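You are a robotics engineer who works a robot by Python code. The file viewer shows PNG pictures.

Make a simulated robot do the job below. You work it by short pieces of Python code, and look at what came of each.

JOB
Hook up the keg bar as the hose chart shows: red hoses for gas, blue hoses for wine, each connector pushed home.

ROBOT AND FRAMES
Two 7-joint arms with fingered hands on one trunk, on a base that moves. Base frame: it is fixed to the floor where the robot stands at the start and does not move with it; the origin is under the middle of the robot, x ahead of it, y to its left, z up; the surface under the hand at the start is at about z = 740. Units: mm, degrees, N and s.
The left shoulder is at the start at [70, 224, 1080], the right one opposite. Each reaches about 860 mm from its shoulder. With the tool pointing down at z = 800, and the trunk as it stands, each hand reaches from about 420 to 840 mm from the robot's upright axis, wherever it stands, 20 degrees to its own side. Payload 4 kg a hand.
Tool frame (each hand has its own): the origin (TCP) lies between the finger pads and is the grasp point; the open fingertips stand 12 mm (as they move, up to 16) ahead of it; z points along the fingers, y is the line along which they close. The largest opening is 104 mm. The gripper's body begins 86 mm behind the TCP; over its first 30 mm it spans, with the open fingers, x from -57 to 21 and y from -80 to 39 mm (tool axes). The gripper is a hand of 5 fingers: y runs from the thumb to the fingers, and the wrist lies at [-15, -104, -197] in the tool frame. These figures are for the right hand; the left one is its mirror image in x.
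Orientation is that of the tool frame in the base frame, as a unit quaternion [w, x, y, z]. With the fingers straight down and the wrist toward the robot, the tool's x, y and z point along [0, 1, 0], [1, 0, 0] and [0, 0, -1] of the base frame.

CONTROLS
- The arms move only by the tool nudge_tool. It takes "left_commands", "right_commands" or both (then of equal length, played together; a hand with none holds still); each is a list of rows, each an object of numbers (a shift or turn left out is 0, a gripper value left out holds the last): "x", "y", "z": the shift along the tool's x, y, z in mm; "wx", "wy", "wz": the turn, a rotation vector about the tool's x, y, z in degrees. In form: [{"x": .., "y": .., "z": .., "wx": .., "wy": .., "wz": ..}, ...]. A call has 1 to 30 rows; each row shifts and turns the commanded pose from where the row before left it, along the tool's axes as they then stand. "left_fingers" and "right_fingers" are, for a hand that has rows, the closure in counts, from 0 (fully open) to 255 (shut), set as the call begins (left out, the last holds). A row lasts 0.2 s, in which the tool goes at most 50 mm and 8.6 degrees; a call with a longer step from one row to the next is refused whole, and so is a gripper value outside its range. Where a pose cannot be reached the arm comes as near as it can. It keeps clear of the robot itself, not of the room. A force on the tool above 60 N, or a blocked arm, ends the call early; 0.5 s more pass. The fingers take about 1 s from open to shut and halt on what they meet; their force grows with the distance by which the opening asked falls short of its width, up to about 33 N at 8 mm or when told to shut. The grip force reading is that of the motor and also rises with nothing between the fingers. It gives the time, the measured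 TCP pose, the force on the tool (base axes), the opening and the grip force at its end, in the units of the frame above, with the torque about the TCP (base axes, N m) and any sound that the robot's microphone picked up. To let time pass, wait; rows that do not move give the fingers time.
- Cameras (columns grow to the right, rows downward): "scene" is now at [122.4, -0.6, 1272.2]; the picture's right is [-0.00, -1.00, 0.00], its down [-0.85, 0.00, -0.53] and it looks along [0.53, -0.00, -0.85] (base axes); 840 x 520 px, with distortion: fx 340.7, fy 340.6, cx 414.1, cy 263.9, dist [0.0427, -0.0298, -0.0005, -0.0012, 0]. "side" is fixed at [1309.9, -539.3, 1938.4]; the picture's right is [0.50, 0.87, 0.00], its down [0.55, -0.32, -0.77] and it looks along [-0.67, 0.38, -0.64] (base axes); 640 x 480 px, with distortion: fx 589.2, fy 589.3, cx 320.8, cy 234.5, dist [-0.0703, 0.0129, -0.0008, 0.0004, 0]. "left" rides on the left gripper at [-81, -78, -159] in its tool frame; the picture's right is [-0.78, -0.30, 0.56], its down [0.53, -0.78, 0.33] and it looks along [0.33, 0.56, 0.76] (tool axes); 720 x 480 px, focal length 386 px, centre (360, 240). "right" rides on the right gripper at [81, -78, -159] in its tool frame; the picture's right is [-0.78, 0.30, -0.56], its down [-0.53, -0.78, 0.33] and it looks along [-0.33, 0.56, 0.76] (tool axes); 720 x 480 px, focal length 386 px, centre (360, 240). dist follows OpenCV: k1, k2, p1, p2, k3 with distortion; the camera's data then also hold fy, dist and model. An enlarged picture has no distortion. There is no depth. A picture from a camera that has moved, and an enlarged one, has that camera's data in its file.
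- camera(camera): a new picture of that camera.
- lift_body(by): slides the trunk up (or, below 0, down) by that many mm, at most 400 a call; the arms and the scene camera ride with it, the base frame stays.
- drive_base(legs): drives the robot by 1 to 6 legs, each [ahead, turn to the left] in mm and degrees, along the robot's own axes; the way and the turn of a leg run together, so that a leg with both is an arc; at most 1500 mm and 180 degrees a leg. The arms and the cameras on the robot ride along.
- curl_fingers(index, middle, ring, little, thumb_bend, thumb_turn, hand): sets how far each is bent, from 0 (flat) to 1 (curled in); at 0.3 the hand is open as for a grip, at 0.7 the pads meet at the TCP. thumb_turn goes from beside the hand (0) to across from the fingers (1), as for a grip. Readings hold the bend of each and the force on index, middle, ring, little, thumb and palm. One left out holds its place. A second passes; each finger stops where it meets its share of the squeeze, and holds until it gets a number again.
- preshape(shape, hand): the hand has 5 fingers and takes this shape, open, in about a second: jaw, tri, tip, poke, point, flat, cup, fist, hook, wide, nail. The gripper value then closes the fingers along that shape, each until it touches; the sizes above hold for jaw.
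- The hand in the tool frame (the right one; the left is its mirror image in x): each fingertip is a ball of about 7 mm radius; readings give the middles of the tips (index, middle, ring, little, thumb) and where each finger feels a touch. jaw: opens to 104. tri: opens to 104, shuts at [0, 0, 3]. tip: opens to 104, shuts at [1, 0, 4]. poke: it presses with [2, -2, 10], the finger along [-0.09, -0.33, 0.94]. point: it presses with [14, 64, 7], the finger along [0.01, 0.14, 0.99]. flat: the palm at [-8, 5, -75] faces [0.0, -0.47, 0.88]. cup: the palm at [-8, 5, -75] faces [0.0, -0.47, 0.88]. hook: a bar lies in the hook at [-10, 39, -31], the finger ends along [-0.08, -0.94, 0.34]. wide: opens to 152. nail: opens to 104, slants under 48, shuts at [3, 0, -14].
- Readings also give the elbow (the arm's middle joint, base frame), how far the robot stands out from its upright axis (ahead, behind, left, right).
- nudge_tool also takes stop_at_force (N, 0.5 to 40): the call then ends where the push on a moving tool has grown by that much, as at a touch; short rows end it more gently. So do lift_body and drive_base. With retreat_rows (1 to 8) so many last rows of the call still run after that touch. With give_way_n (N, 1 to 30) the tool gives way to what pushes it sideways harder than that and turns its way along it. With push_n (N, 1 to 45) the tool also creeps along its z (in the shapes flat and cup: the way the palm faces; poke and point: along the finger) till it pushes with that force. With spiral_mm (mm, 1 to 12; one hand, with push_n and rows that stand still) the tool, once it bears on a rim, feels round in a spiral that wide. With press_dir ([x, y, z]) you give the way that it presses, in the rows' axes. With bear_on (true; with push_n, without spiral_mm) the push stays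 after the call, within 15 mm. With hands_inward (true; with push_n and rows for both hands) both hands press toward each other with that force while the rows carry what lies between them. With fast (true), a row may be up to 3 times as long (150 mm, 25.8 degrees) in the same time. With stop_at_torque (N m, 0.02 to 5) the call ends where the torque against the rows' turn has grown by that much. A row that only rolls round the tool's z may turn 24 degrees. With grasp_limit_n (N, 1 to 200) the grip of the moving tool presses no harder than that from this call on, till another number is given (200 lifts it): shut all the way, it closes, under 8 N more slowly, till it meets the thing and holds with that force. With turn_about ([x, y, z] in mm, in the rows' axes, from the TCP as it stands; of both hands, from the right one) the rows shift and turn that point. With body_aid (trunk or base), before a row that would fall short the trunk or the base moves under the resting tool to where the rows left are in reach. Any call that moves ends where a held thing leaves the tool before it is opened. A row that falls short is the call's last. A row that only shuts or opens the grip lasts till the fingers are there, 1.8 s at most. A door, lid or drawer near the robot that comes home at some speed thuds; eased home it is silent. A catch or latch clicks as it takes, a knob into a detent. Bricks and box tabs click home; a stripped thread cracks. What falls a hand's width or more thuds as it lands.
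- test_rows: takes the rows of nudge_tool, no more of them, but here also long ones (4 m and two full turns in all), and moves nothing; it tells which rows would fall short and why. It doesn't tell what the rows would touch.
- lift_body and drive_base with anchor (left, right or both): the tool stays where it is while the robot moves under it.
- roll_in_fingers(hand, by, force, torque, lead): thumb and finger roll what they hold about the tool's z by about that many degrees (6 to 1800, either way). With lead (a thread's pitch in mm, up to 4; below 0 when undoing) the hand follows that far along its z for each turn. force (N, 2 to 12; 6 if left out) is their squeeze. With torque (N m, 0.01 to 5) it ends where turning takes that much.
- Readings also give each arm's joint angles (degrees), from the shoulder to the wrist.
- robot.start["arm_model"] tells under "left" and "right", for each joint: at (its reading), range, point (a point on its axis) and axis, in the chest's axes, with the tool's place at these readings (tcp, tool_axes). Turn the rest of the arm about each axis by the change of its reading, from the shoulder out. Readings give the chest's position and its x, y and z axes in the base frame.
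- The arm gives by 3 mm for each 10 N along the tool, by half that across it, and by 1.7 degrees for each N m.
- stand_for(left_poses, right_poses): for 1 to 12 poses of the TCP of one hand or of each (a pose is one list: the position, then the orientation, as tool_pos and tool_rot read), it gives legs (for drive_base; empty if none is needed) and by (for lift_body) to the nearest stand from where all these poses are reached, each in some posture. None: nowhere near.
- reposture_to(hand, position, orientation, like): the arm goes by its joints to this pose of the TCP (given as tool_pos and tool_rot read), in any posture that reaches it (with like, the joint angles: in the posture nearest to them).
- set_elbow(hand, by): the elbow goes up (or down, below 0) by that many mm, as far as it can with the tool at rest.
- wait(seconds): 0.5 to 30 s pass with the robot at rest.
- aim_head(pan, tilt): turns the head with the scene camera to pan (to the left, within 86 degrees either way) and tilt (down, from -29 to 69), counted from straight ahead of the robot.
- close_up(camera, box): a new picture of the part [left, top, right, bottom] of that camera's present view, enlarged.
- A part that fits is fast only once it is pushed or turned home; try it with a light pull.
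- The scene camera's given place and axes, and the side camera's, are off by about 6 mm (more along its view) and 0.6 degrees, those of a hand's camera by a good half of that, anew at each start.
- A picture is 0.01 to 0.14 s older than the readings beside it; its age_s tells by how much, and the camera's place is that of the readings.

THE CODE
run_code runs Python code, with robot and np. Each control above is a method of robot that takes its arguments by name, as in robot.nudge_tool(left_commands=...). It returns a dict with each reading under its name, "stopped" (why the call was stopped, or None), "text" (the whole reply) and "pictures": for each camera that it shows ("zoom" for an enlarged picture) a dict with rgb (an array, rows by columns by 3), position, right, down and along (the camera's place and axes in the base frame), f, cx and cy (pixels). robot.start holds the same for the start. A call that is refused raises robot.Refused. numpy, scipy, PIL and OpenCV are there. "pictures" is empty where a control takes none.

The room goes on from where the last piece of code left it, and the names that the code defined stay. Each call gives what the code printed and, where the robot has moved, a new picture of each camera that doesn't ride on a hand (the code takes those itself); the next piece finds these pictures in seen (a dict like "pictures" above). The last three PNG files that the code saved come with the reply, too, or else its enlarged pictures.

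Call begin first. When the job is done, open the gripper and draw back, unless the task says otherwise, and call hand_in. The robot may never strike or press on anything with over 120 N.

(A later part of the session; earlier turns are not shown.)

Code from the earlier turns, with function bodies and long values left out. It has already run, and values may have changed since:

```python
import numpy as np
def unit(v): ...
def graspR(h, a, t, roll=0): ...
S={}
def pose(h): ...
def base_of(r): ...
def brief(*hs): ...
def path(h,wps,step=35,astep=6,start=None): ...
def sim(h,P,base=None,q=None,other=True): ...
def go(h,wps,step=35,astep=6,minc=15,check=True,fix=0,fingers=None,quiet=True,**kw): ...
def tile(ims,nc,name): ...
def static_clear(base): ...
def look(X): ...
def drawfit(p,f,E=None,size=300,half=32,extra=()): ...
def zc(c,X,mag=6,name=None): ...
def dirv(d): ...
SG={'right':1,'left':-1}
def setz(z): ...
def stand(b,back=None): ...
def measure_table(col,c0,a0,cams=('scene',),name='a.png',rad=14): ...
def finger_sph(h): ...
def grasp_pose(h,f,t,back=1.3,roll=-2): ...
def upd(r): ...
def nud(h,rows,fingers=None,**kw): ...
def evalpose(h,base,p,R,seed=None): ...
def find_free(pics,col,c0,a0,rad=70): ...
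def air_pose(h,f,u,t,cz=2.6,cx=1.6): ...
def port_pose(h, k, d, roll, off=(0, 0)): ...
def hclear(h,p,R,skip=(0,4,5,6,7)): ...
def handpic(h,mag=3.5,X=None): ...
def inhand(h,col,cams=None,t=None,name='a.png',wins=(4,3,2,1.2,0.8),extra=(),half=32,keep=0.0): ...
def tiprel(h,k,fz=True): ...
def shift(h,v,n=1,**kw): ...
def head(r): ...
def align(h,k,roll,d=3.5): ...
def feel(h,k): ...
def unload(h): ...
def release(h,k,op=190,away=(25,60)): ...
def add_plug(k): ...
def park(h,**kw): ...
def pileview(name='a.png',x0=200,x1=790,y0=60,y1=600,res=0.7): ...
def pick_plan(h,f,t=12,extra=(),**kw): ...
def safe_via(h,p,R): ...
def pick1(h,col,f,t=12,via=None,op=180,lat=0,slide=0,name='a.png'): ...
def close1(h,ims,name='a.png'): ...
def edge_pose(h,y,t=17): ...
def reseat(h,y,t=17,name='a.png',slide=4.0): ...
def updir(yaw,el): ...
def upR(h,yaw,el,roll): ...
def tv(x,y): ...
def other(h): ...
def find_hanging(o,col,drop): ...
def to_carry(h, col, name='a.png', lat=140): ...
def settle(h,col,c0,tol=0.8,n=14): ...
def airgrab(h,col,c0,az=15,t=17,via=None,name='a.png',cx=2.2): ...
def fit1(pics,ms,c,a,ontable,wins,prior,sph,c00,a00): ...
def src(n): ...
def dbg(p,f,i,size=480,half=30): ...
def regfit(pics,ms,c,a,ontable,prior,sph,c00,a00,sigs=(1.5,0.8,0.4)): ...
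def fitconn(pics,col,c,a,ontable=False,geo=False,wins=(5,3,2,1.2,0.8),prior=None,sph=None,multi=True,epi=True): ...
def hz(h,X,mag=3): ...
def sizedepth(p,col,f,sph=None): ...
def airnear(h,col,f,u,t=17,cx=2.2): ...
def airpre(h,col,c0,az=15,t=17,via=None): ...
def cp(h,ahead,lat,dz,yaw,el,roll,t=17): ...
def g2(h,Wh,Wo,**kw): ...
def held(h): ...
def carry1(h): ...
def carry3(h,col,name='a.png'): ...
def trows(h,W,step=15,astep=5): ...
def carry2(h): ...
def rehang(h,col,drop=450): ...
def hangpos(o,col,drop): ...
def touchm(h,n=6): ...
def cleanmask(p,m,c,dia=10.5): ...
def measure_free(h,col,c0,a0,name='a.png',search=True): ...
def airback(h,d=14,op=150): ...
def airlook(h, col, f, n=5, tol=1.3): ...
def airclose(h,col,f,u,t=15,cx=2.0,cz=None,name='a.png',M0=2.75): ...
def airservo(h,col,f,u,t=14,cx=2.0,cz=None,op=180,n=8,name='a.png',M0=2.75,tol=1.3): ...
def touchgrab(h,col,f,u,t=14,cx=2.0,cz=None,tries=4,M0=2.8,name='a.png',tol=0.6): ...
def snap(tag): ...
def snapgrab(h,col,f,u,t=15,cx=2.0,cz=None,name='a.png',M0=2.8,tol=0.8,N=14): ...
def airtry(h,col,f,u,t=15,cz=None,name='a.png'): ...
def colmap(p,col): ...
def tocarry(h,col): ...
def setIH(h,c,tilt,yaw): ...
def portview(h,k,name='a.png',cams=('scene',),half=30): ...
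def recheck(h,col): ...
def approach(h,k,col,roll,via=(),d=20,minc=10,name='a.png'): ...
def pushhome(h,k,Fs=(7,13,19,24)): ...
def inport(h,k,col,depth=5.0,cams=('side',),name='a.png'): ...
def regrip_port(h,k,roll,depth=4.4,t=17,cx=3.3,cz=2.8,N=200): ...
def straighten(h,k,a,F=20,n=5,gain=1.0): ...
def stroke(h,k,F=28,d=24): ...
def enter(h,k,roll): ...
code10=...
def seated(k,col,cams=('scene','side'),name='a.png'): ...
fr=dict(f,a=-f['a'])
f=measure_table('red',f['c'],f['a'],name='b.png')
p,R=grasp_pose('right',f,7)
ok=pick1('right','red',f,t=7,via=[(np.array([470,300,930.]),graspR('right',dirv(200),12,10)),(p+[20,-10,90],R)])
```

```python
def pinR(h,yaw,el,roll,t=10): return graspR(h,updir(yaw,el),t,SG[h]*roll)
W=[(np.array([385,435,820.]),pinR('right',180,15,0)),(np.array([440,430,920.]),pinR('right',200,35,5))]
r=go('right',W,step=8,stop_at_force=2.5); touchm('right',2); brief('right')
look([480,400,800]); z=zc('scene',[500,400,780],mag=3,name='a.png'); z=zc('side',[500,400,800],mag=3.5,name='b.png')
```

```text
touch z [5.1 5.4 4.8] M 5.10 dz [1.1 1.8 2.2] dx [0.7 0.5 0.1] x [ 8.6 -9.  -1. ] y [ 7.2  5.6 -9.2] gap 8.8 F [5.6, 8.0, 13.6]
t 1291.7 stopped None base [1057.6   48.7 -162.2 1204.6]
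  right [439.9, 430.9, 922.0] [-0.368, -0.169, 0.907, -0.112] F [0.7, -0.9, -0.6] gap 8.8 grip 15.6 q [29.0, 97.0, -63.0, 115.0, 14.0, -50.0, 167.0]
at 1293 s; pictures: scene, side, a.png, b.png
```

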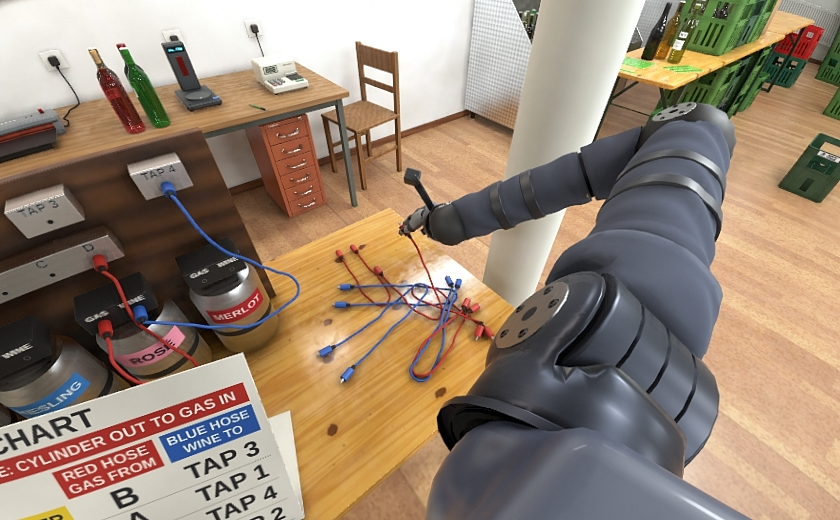

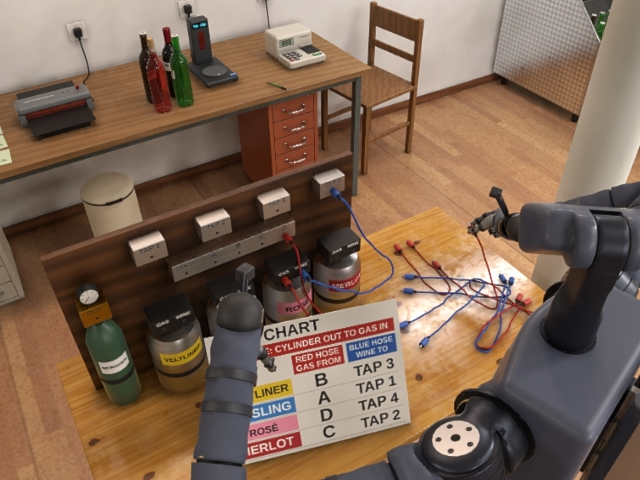

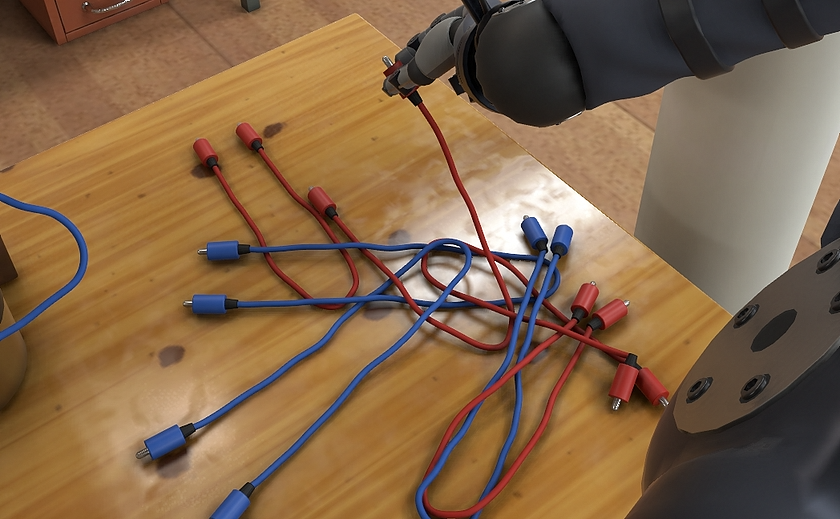

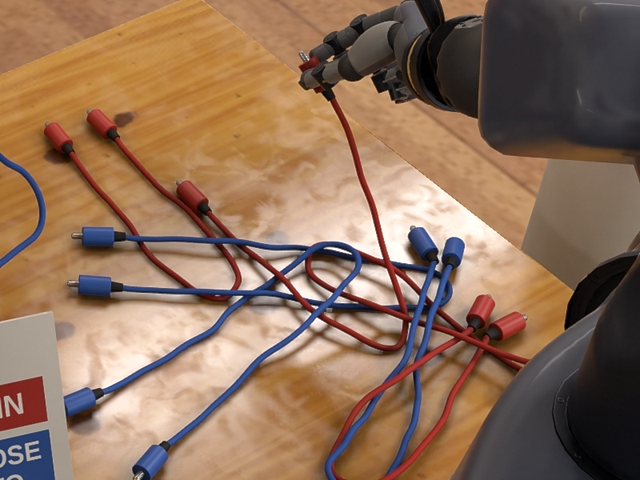

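```python
W=[(np.array([470,400,980.]),pinR('right',235,35,5)),(np.array([500,380,1040.]),pinR('right',255,40,5))]
r=go('right',W,step=8,astep=4,stop_at_force=2.0); touchm('right',2); brief('right')
look([480,400,830]); z=zc('scene',[500,400,830],mag=2.6,name='a.png'); z=zc('side',[500,400,850],mag=3,name='b.png')
```

```text
touch z [4.4 5.1 5.1] M 4.83 dz [0.3 2.2 2.2] dx [ 0.4  0.8 -0.2] x [ 9.1 -9.6 -1. ] y [ 6.6  6.  -8.6] gap 9.7 F [6.3, 7.5, 13.8]
t 1299.4 stopped None base [1059.    47.8 -162.2 1205.8]
  right [500.5, 380.5, 1039.0] [-0.309, -0.561, 0.711, -0.29] F [-0.2, 0.0, 0.5] gap 9.7 grip 16.1 q [28.0, 118.0, -62.0, 108.0, 13.0, 21.0, 146.0]
at 1300 s; pictures: scene, side, a.png, b.png
```

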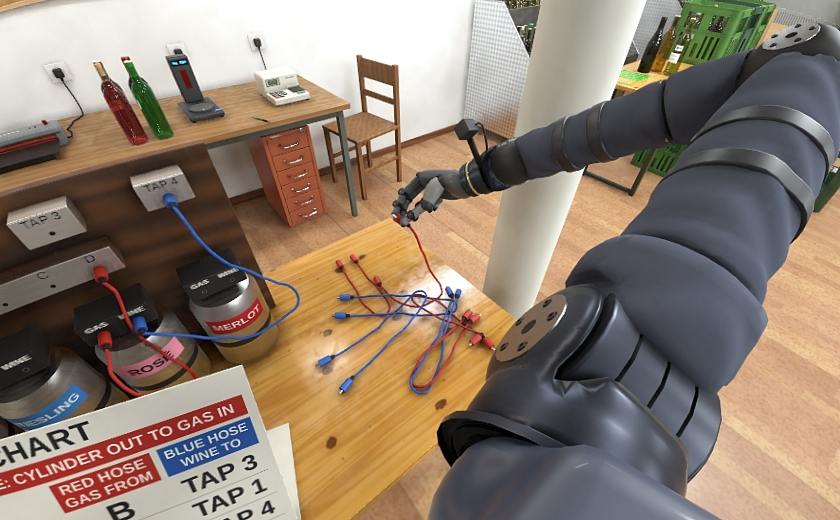

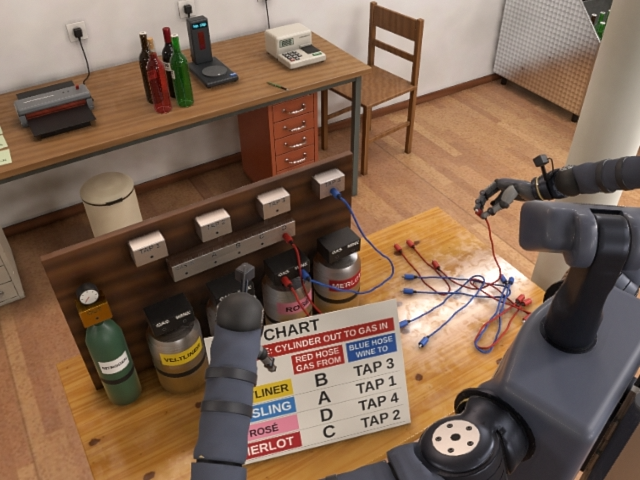

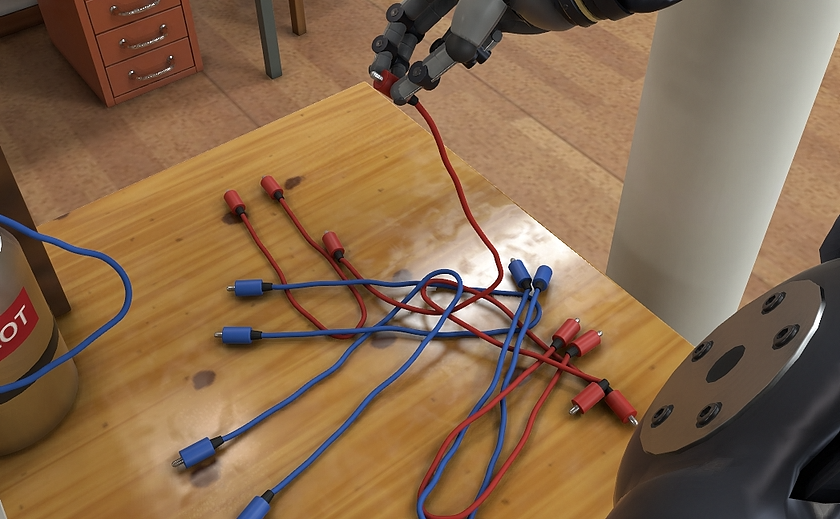

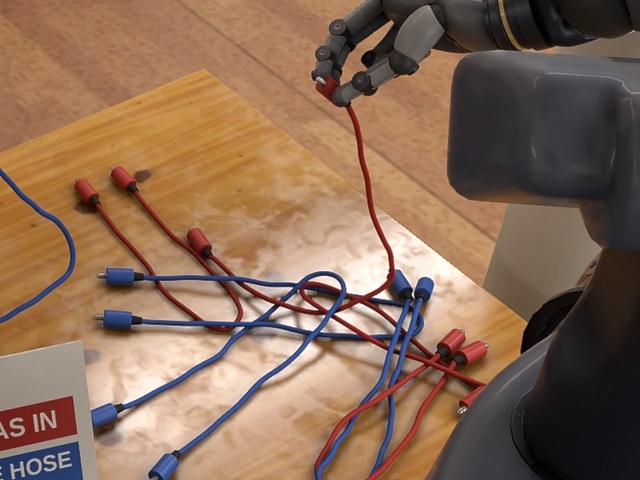

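```python
print(src('drive_check')[1]); print(src('setz')[1])
r=upd(robot.lift_body(by=200,anchor='right')); print(head(r)); brief('right'); brief('left')
if not r['stopped']:
    r=upd(robot.drive_base(legs=[[0,-32]],anchor='right')); print(head(r)); brief('right'); brief('left'); touchm('right',2)
look([480,400,830])
```

```text
Traceback (most recent call last):
  File "code202", line 1, in <module>
    print(src('drive_check')[1]); print(src('setz')[1])
          ~~~~~~~~~~~~~~~~~~^^^
TypeError: 'NoneType' object is not subscriptable
at 1300 s; pictures: none, as the robot has not moved
```

```python
r=upd(robot.lift_body(by=200,anchor='right')); print(head(r)); brief('right'); brief('left')
if not r['stopped']:
    r=upd(robot.drive_base(legs=[[0,-32]],anchor='right')); print(head(r)); brief('right'); brief('left'); touchm('right',2)
look([480,400,830])
```

```text
[]
t 1303.9 stopped None base [1057.9   47.6 -162.2 1405.5]
  right [500.6, 380.8, 1037.2] [-0.309, -0.561, 0.711, -0.29] F [-0.6, 0.9, -0.4] gap 9.2 grip 16.2 q [54.0, 93.0, -104.0, 92.0, 44.0, 22.0, 99.0]
t 1303.9 stopped None base [1057.9   47.6 -162.2 1405.5]
  left [681.0, -313.9, 1264.7] [-0.282, 0.919, -0.273, -0.035] F [-0.8, 0.6, 0.5] gap 25.2 grip 0.1 q [68.0, 58.0, -49.0, 115.0, 81.0, -103.0, 94.0]
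[]
t 1309.3 stopped None base [1057.9   47.3  166.6 1405.5]
  right [497.2, 373.5, 1038.7] [-0.307, -0.566, 0.708, -0.291] F [1.3, -0.3, -0.4] gap 8.1 grip 16.6 q [78.0, 46.0, -118.0, 73.0, 8.0, 18.0, 139.0]
t 1309.3 stopped None base [1057.9   47.3  166.6 1405.5]
  left [548.1, -64.7, 1266.1] [-0.282, 0.811, -0.511, 0.043] F [0.7, 0.7, -0.6] gap 25.2 grip 0.0 q [68.0, 57.0, -48.0, 115.0, 81.0, -104.0, 94.0]
   touch z [4.7 5.2 5.1] M 5.00 dz [1.7 0.9 1.5] dx [-0.4 -0.1 -0.8] x [ 8.2 -8.2 -1.1] y [ 6.8  6.  -8. ] gap 8.1 F [5.9, 8.3, 13.4]
at 1311 s; pictures: scene, side
```

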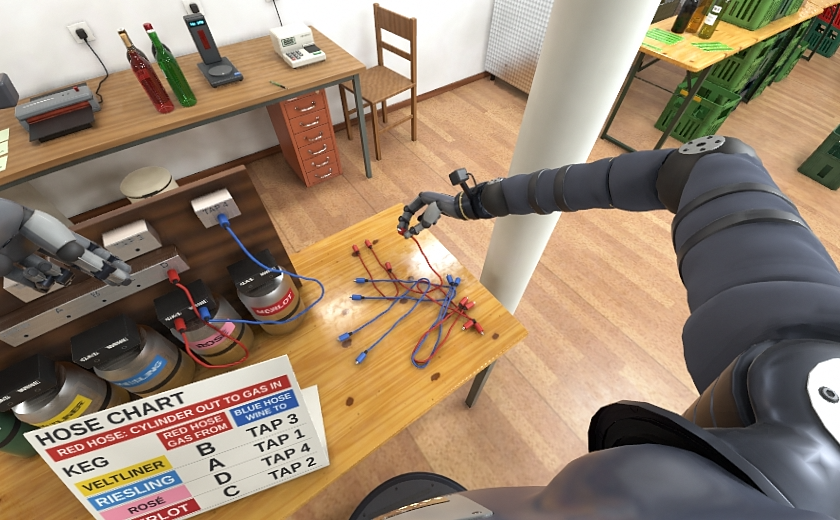

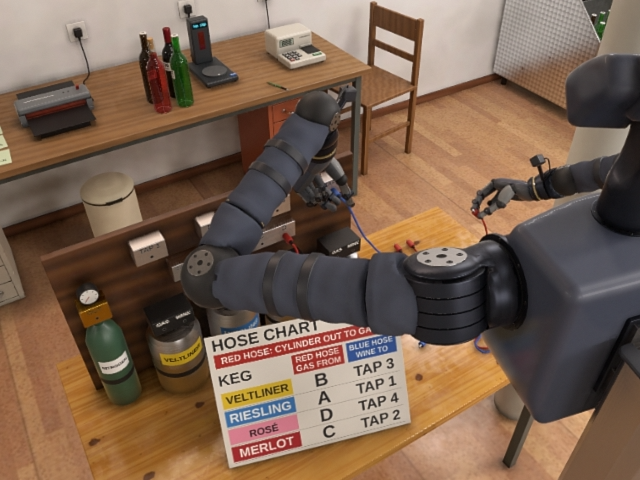

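```python
W=[(np.array([520,360,1090.]),pinR('right',245,22,0)),(np.array([540,350,1140.]),pinR('right',245,22,0))]
print(sim('right',path('right',W,8,4)))
r=go('right',W,step=8,astep=4,stop_at_force=2.0); touchm('right',2); brief('right')
look([480,400,830]); z=zc('scene',[500,390,860],mag=3,name='a.png'); z=zc('side',[500,390,880],mag=3,name='b.png')
```

```text
{'err': 0.0, 'jm': 19, 'q': array([ 45.,  54., -53., 111.,  45., -54.,  76.]), 'bar': (284, 4), 'chart': (322, 0), 'pillar': (130, 23), 'plugs': (328, 4), 'table': (286, 12), 'other': (330, 26)}
   touch z [5.2 5.  5. ] M 5.02 dz [2.4 0.7 1.4] dx [-0.1  0.  -1.2] x [ 8.8 -8.  -1.5] y [ 6.3  7.  -8.1] gap 8.3 F [5.7, 8.5, 13.3]
t 1316.9 stopped None base [1058.2   48.1  166.6 1407.8]
  right [539.7, 349.1, 1139.8] [-0.235, -0.519, 0.809, -0.147] F [-0.2, 0.6, -0.5] gap 8.3 grip 16.2 q [106.0, 52.0, -132.0, 111.0, 33.0, -28.0, 121.0]
at 1318 s; pictures: scene, side, a.png, b.png
```

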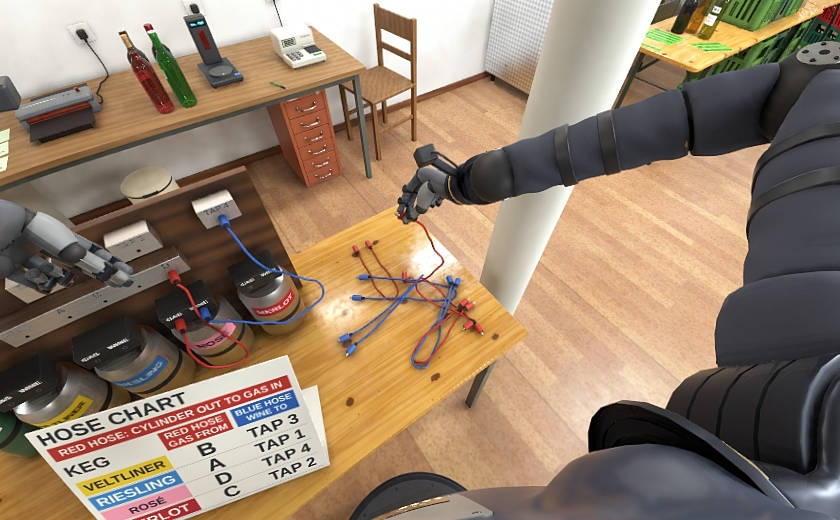

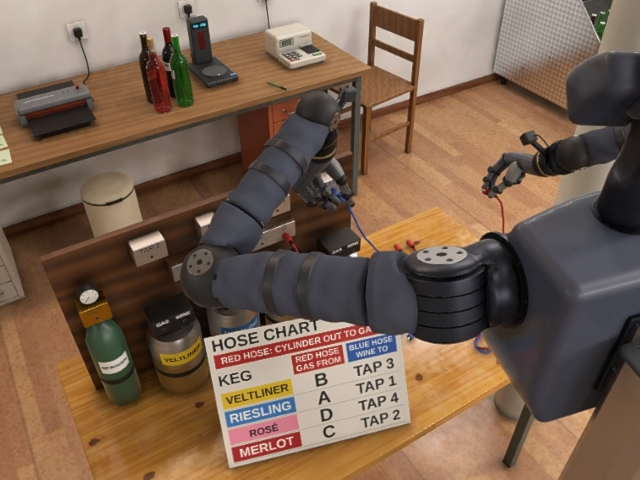

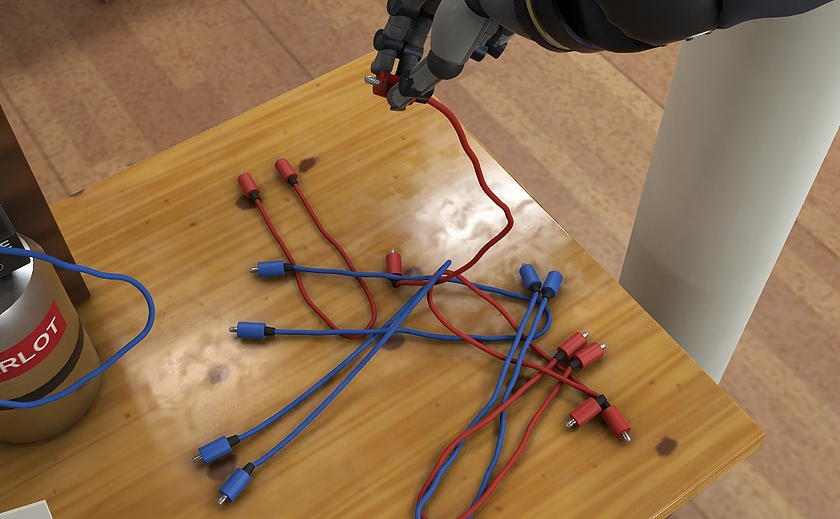

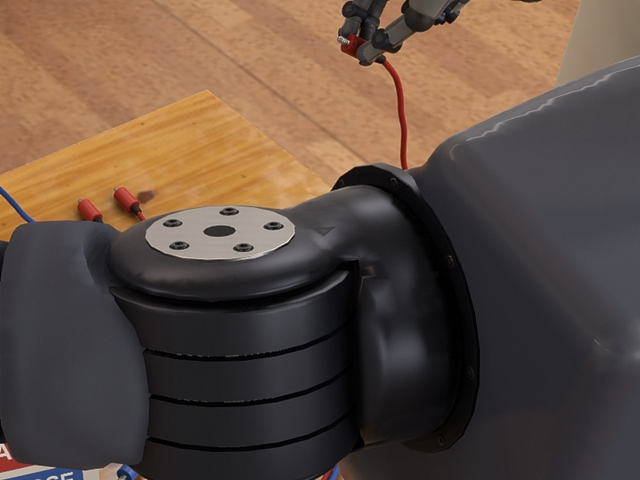

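```python
W=[(np.array([520,310,1190.]),pinR('right',250,28,5)),(np.array([510,290,1235.]),pinR('right',250,28,5))]
r=go('right',W,step=8,astep=4,stop_at_force=2.0); touchm('right',2); brief('right')
look([480,380,830]); z=zc('scene',[480,360,860],mag=3,name='a.png')
```

```text
touch z [4.4 4.8 4.8] M 4.65 dz [1.7 1.8 2. ] dx [ 0.6 -0.3 -1. ] x [ 9.6 -9.9 -1.8] y [ 6.7  5.8 -8.6] gap 9.3 F [6.0, 8.0, 13.3]
t 1324.2 stopped None base [1058.4   48.1  166.6 1407.5]
  right [509.9, 291.0, 1235.8] [-0.239, -0.544, 0.773, -0.222] F [0.3, 0.1, -0.3] gap 9.3 grip 16.1 q [110.0, 48.0, -120.0, 106.0, 75.0, -29.0, 89.0]
at 1326 s; pictures: scene, side, a.png
```

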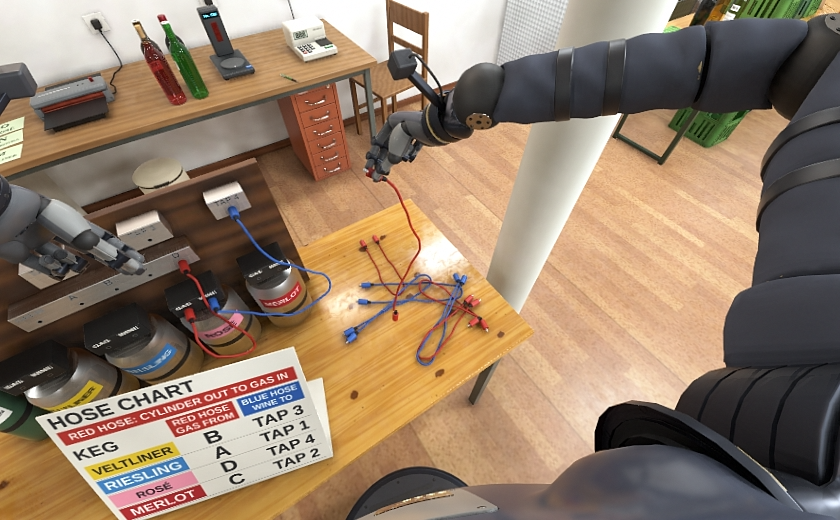

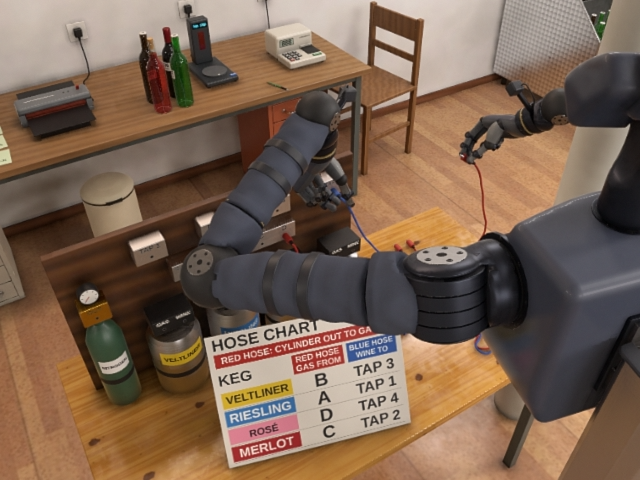

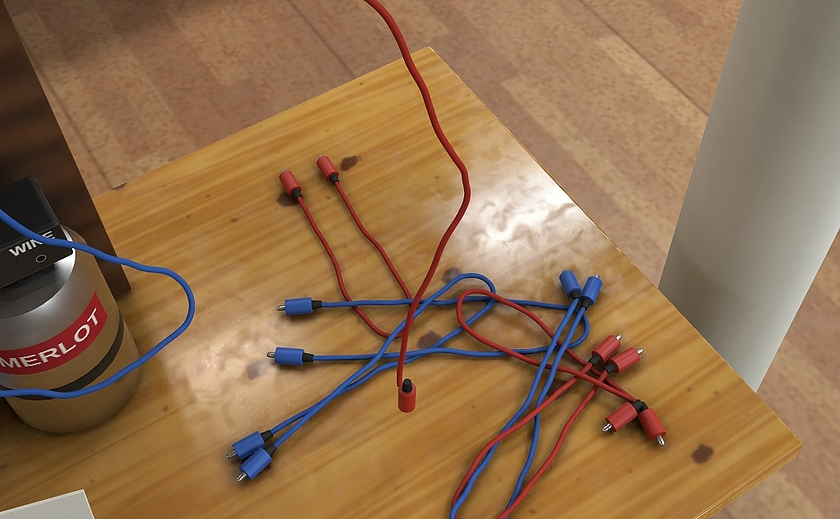

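```python
r=upd(robot.drive_base(legs=[[-70,0]])); setz(1435); b=base_of(S); hd=b[2]
go('right',[(np.array([600,150,1470.]),graspR('right',updir(hd+90,42),12,10))],step=10,astep=3); touchm('right',2); brief('right')
setIH('right',[0,-1,6.5],8,0); upd(robot.wait(seconds=6)); c0=hangpos('right','red',440)
z=zc('scene',c0,mag=3,name='a.png')
```

```text
touch z [3.6 5.2 4.8] M 4.48 dz [-0.2  1.6  2. ] dx [ 0.5 -0.4 -0.1] x [ 7.5 -9.2 -0.8] y [ 6.4  5.8 -8.2] gap 8.7 F [6.6, 6.5, 12.7]
t 1337.4 stopped None base [1125.7   32.8  166.6 1435. ]
  right [599.6, 151.5, 1468.9] [-0.304, -0.569, 0.68, -0.348] F [0.7, -0.7, 0.0] gap 8.7 grip 16.4 q [119.0, 42.0, -101.0, 103.0, 109.0, -36.0, 77.0]
guess [ 606.23  178.34 1028.9 ] blobs [array([ 644.,  160., 1029.]), array([ 487.,  245., 1029.]), array([ 525.,   61., 1029.]), array([ 488.,  278., 1029.])]
at 1346 s; pictures: scene, side, a.png
```

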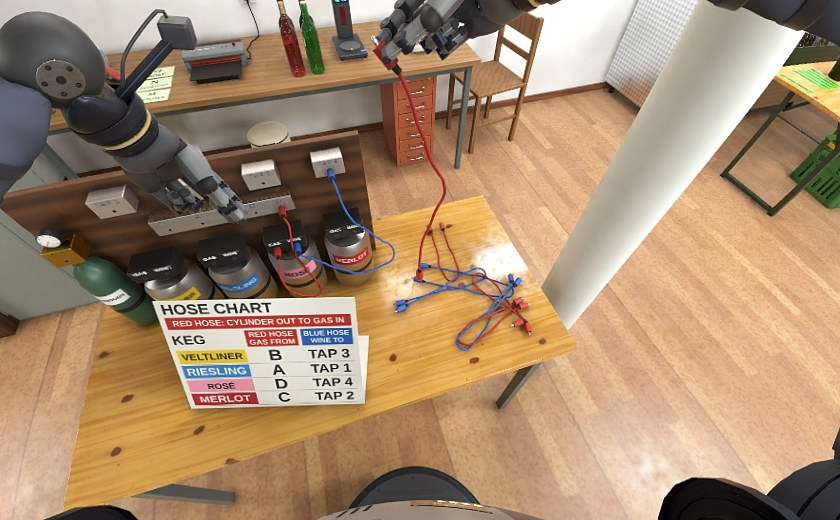

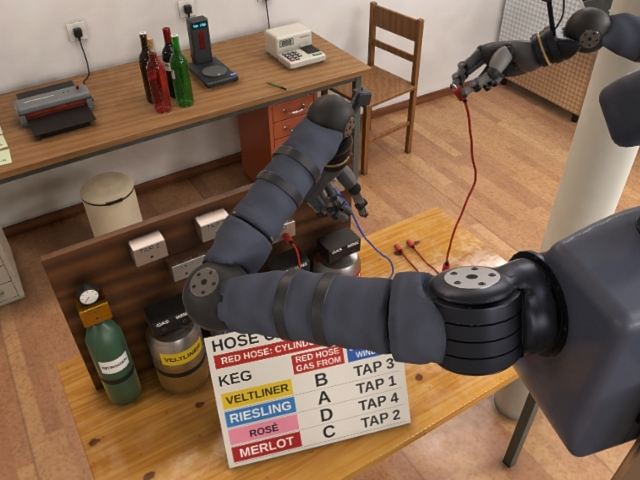

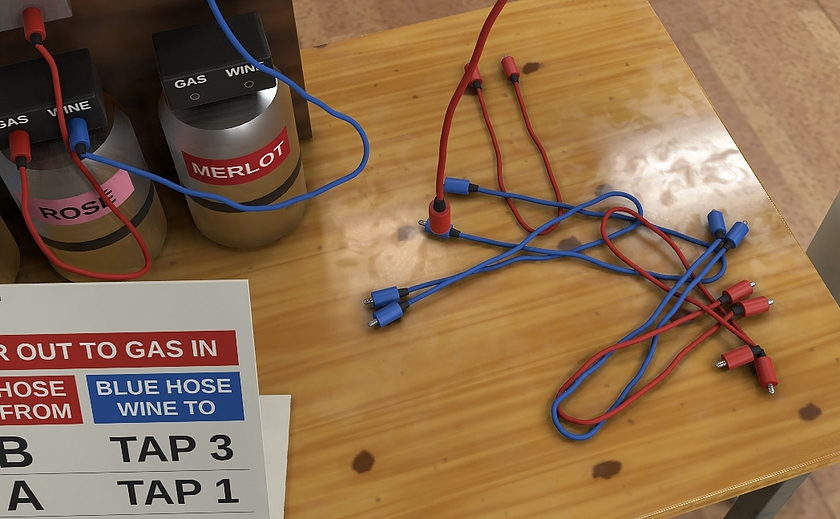

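```python
c0=np.array([598,172,1029.]); u,f=airpre('left','red',c0); tile(f['ims'],2,'a.png'); brief('left'); touchm('right',1)
```

```text
settled after 2
free [ 614.88  175.55 1012.44] [ 0.01 -0.   -1.  ] [81, 76] (0.22, 0.087, 0.13, [0.4]) dz 1.2
t 1358.6 stopped None base [1125.5   31.5  166.6 1436.4]
  left [674.737262961709, 151.21843385455207, 1032.9553434498557] [-0.5929684426733942, -0.012912125873395094, 0.8050613383487355, -0.009896691116837981] F [0.8, 0.8, 0.4] gap 40.1 grip 0.1 q [60.0, 15.0, -126.0, 104.0, -33.0, -82.0, 38.0]
   touch z [5.  5.2 5.4] M 5.20 dz [1.6 3.  2.4] dx [-0.7 -0.8 -0.1] x [ 8.2 -8.2 -0.2] y [ 6.4  6.2 -8.4] gap 8.5 F [6.2, 6.7, 12.3]
at 1359 s; pictures: scene, side, a.png
```

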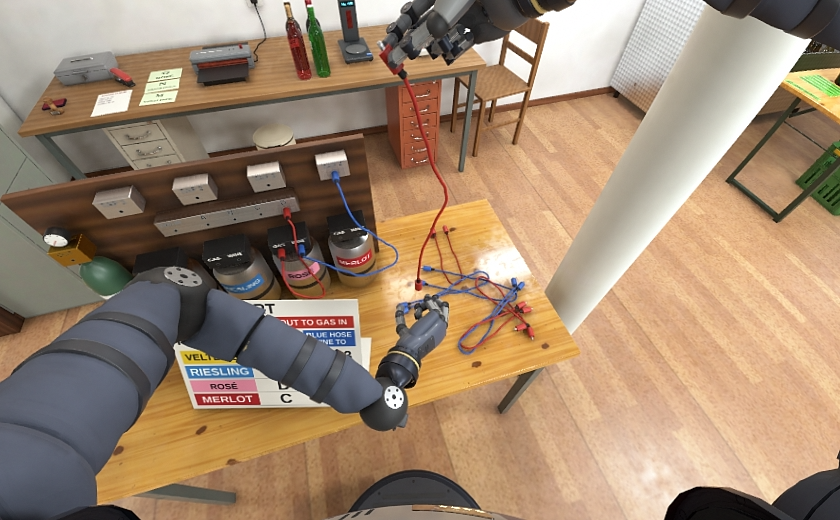

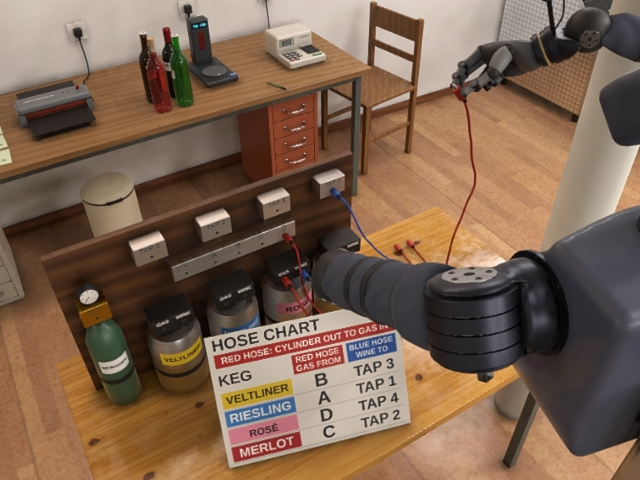

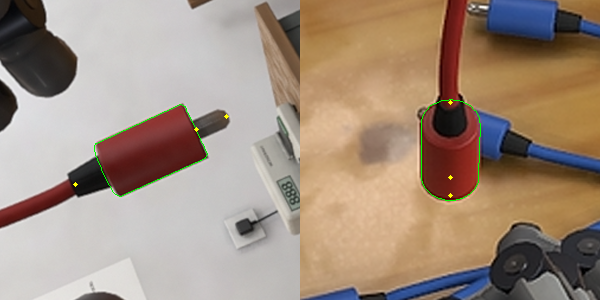

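```python
print(airtry('left','red',f,u,t=15,cz=2.0)); touchm('right',1)
```

```text
free [ 615.34  174.67 1013.32] [ 0.01  0.   -1.  ] [74, 68] (0.2, 0.096, 0.21, [1.1]) dz -1.3
free [ 615.43  174.68 1013.3 ] [ 0.01 -0.   -1.  ] [75, 69] (0.23, 0.095, 0.2, [1.0]) dz -1.2
   no touch
False
   touch z [3.6 4.8 4.3] M 4.23 dz [0.2 1.1 1.3] dx [-0.5 -0.4  0.1] x [ 8.4 -8.5  0. ] y [ 6.   6.  -7.9] gap 8.6 F [6.0, 7.6, 13.2]
at 1369 s; pictures: scene, side, b.png, a.png
```

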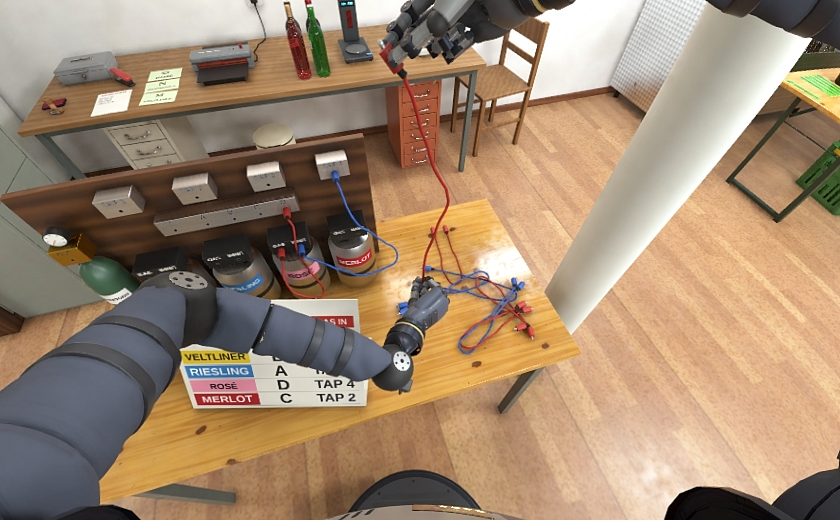

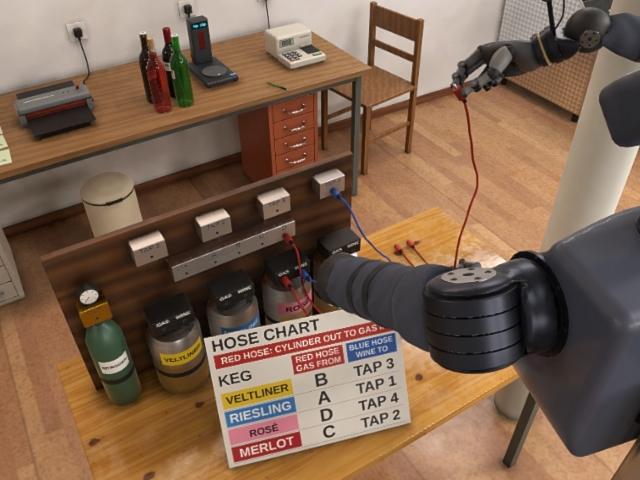

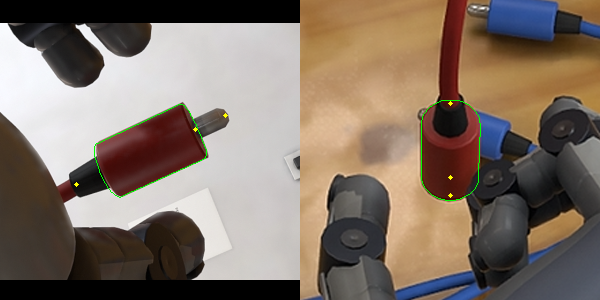

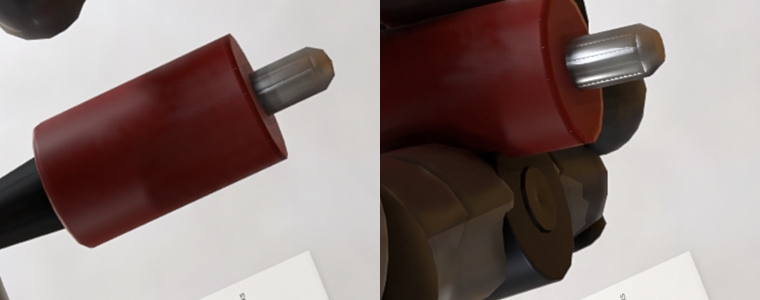

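```python
code10+=r'''
def measure_free(h,col,c0,a0,name='a.png',search=True,kd=0.8):
    c0=np.array(c0,float); pics=[hz(h,c0,2 if search else 3.5),zc('scene',c0,mag=4 if search else 6)]
    pics[1]['mask']=cleanmask(pics[1],colmap(pics[1],col),c0)
    c=find_free(pics,col,c0,a0) if search else c0
    sph=finger_sph(h); f=fitconn(pics,col,c,a0,sph=sph); d=0
    if f['n'][0]>45: d,_=sizedepth(pics[0],col,f,sph)
    f['ims']=[drawfit(p,f,half=40) for p in pics]; f['pics']=pics; f['dz']=d; f['c0']=f['c'].copy()
    print('free',f['c'],f['a'],f['n'],f['rms'],'dz',round(d,1))
    if abs(d)<4 and not search: f['c']=f['c']+unit(f['c']-pics[0]['position'])*d*kd
    if name: tile(f['ims'],len(pics),name)
    return f
CZ={'left':2.9,'right':2.4}
'''
open('/workdir/runs/start0/lib10.py','w').write(code10); exec(code10)
airback('left',13,op=150); upd(robot.wait(seconds=5)); ims=[]
for i in range(4):
    g=measure_free('left','red',f['c'],f['a'],search=False,name=None); ims+=g['ims'][:1]; print(S['t'],g['c'])
    nud('left',[{}]*2,180); nud('left',[{}]*2,150); upd(robot.wait(seconds=2))
tile(ims,4,'a.png')
```

```text
free [ 619.69  174.98 1013.9 ] [-0.05  0.   -1.  ] [76, 59] (0.29, 0.12, 0.86, [1.4]) dz 0.0
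1377.5 [ 619.68  174.98 1013.9 ]
free [ 618.63  173.72 1013.96] [-0.05 -0.   -1.  ] [74, 67] (0.16, 0.097, 0.13, [1.0]) dz 0.0
1382.0 [ 618.61  173.73 1013.96]
free [ 618.64  173.72 1013.97] [-0.05 -0.   -1.  ] [74, 68] (0.18, 0.096, 0.13, [1.0]) dz -0.0
1385.9 [ 618.66  173.71 1013.96]
free [ 618.63  173.7  1013.98] [-0.05  0.   -1.  ] [74, 68] (0.19, 0.099, 0.14, [1.1]) dz 0.1
1389.8 [ 618.59  173.72 1013.99]
at 1394 s; pictures: scene, side, a.png
```

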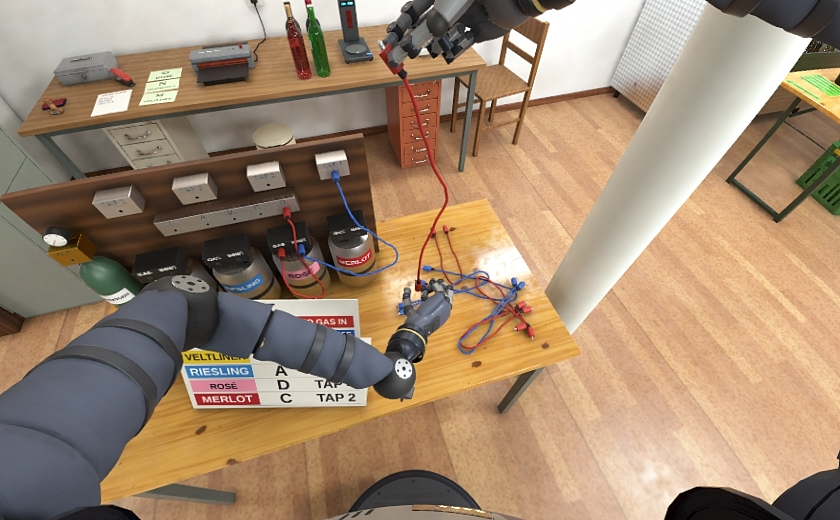

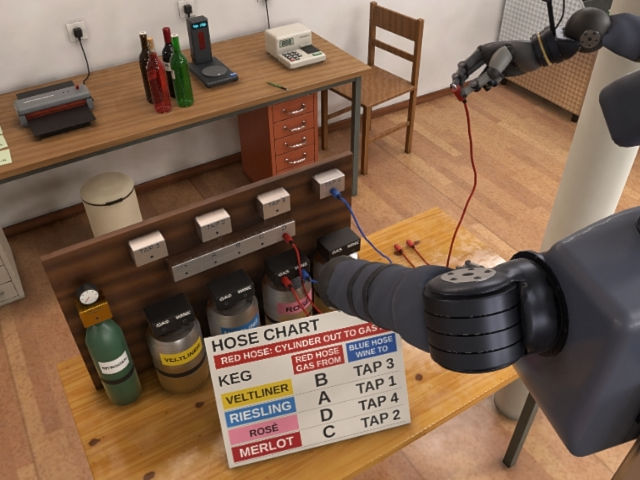

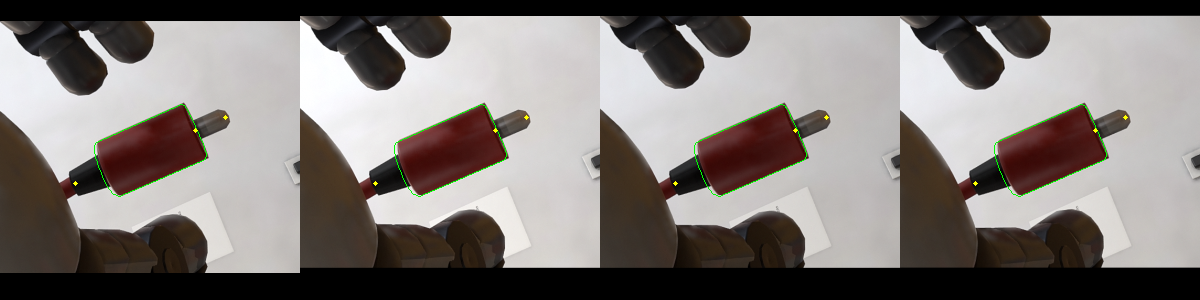

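```python
code10+=r'''
def airlook(h,col,f,n=5,tol=1.0):
    last=None
    for i in range(n):
        nud(h,[{}]*3,183); nud(h,[{}]*2,150); upd(robot.wait(seconds=1.5))
        g=measure_free(h,col,f['c'],f['a'],name=None,search=False)
        good=min(g['n'])>30 and g['rms'][1]<0.17
        if good and last is not None and np.linalg.norm(g['c0']-last['c0'])<tol and np.linalg.norm(g['a']-last['a'])<0.06:
            return dict(g,c=(g['c']+last['c'])/2,a=unit(g['a']+last['a']),ok=True)
        last=g if good else None
        if good: f=g
    return dict(g,ok=False)
def airtry(h,col,f,u,t=15,cz=None,name='a.png'):
    p,R=air_pose(h,f,u,t,cx=2,cz=2.5); dn=unit(R[:,2]-f['a']*(R[:,2]@f['a']))
    w=[(p-dn*11,R)]
    if np.linalg.norm(pose(h)[0]-p)>32: w=[(p-dn*30,R)]+w
    go(h,w,step=10); g=airlook(h,col,f); tile(g['ims'],2,'b.png'); LAST['g']=g
    return g['ok'] and snapgrab(h,col,g,u,t=t,cz=cz,name=name)
LAST={}
'''
open('/workdir/runs/start0/lib10.py','w').write(code10); exec(code10)
print(snapgrab('left','red',g,u,t=15,cz=2.7)); touchm('right',1)
```

```text
touch z [5.  2.1 4.1] M 3.71 dz [ 0.3 -1.3  1.9] dx [ 0.1 -0.2 -0.4] x [-8.4  8.9 -0.3] y [ 6.9  8.2 -8.2] gap 11.5 F [6.2, 5.5, 11.5]
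False
   touch z [5.2 5.1 4.7] M 5.00 dz [2.4 1.7 1.5] dx [1.1 0.5 0. ] x [ 9.  -8.8 -1.1] y [ 5.7  5.5 -7.6] gap 7.9 F [5.9, 6.9, 11.8]
at 1399 s; pictures: scene, side, a.png
```

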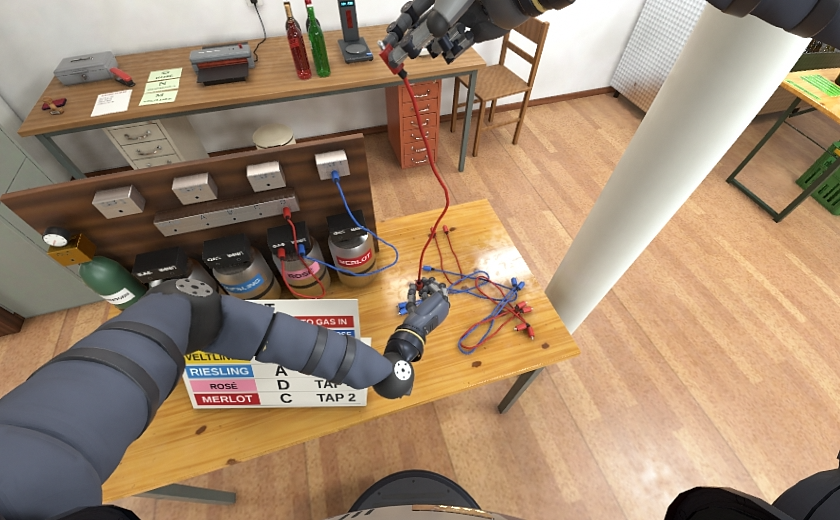

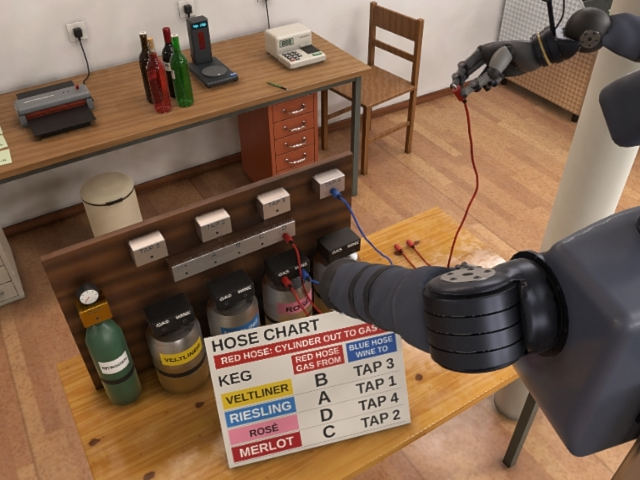

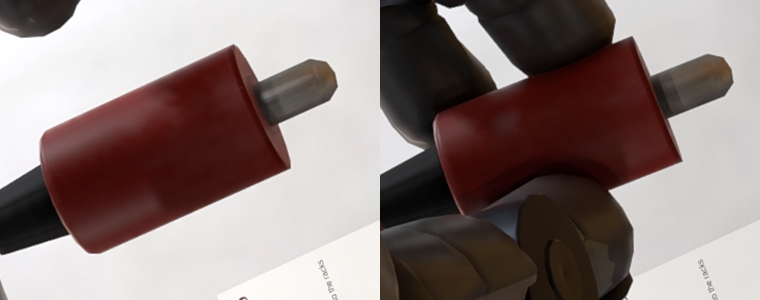

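```python
print(tocarry('left','red'))
for ro in (40,50,60,70): print(ro,hclear('right',*port_pose('right','MG',-10,ro)))
for ro in (30,40,50): print(ro,hclear('left',*port_pose('left','C',-10,ro)))
```

```text
touch z [5.6 1.8 4.2] M 3.87 dz [ 1.2 -1.6  2. ] dx [-1.1  0.1  0.4] x [-8.5  9.2  0.4] y [ 6.8  7.  -8.5] gap 11.5 F [6.3, 5.4, 11.7]
   touch z [5.4 4.6 4.9] M 4.98 dz [2.6 1.6 2.2] dx [ 0.8 -0.8 -0.6] x [  8.8 -10.2  -1.4] y [ 6.4  5.  -7.6] gap 7.8 F [5.5, 7.0, 12.0]
   touch z [4.6 2.  4.5] M 3.68 dz [ 0.3 -1.2  2.3] dx [-0.5  0.4  0.2] x [-8.   8.2  0.3] y [ 7.  8. -8.] gap 11.1 F [6.0, 6.5, 12.5]
   touch z [4.6 4.9 4.9] M 4.82 dz [2.2 1.9 2.2] dx [ 0.  -0.9 -0. ] x [  8.  -10.2  -0.8] y [ 6.2  4.8 -7.9] gap 8.2 F [6.3, 6.6, 12.8]
   gap 11.1 F [6.1, 6.5, 0.0, 0.1, 12.5, 0.0] d [[-0.3, -2.5, 0.7], [-0.2, -3.8, -1.6], [0.1, 5.6, 1.6]] touch [[-7.7, 8.2, 5.0], [7.7, 7.9, 1.5], [0.2, -7.8, 3.8]]
   gap 8.2 F [6.0, 6.6, 0.0, 0.0, 12.6, 0.0] d [[0.6, -4.0, 2.0], [-0.6, -4.6, 1.9], [-0.1, 3.8, 2.9]] touch [[8.6, 6.4, 4.3], [-9.9, 4.9, 4.9], [-0.9, -8.6, 5.6]]
left c [-3.12 -0.67  4.48] tilt 23.0 yaw -3.3 tip [-23.29  -1.94  13.05] [53, 28] (0.21, 0.064, 0.08, [-0.8])
right c [-2.75 -1.22  8.94] tilt -0.2 yaw 4.7 tip [19.13  0.57  8.86] [20, 23] (0.26, 0.114, 0.53, [-1.3])
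True
40 {'bar': (-24, 24), 'chart': (166, 13), 'plugs': (6, 24)}
50 {'bar': (-11, 24), 'chart': (168, 13), 'plugs': (23, 24)}
60 {'bar': (-8, 8), 'chart': (171, 13), 'plugs': (48, 24)}
70 {'bar': (1, 8), 'chart': (173, 13), 'plugs': (75, 24)}
30 {'bar': (13, 1), 'chart': (129, 17), 'plugs': (37, 1)}
40 {'bar': (13, 1), 'chart': (124, 17), 'plugs': (43, 1)}
50 {'bar': (13, 1), 'chart': (119, 17), 'plugs': (49, 1)}
at 1418 s; pictures: scene, side, a.png
```

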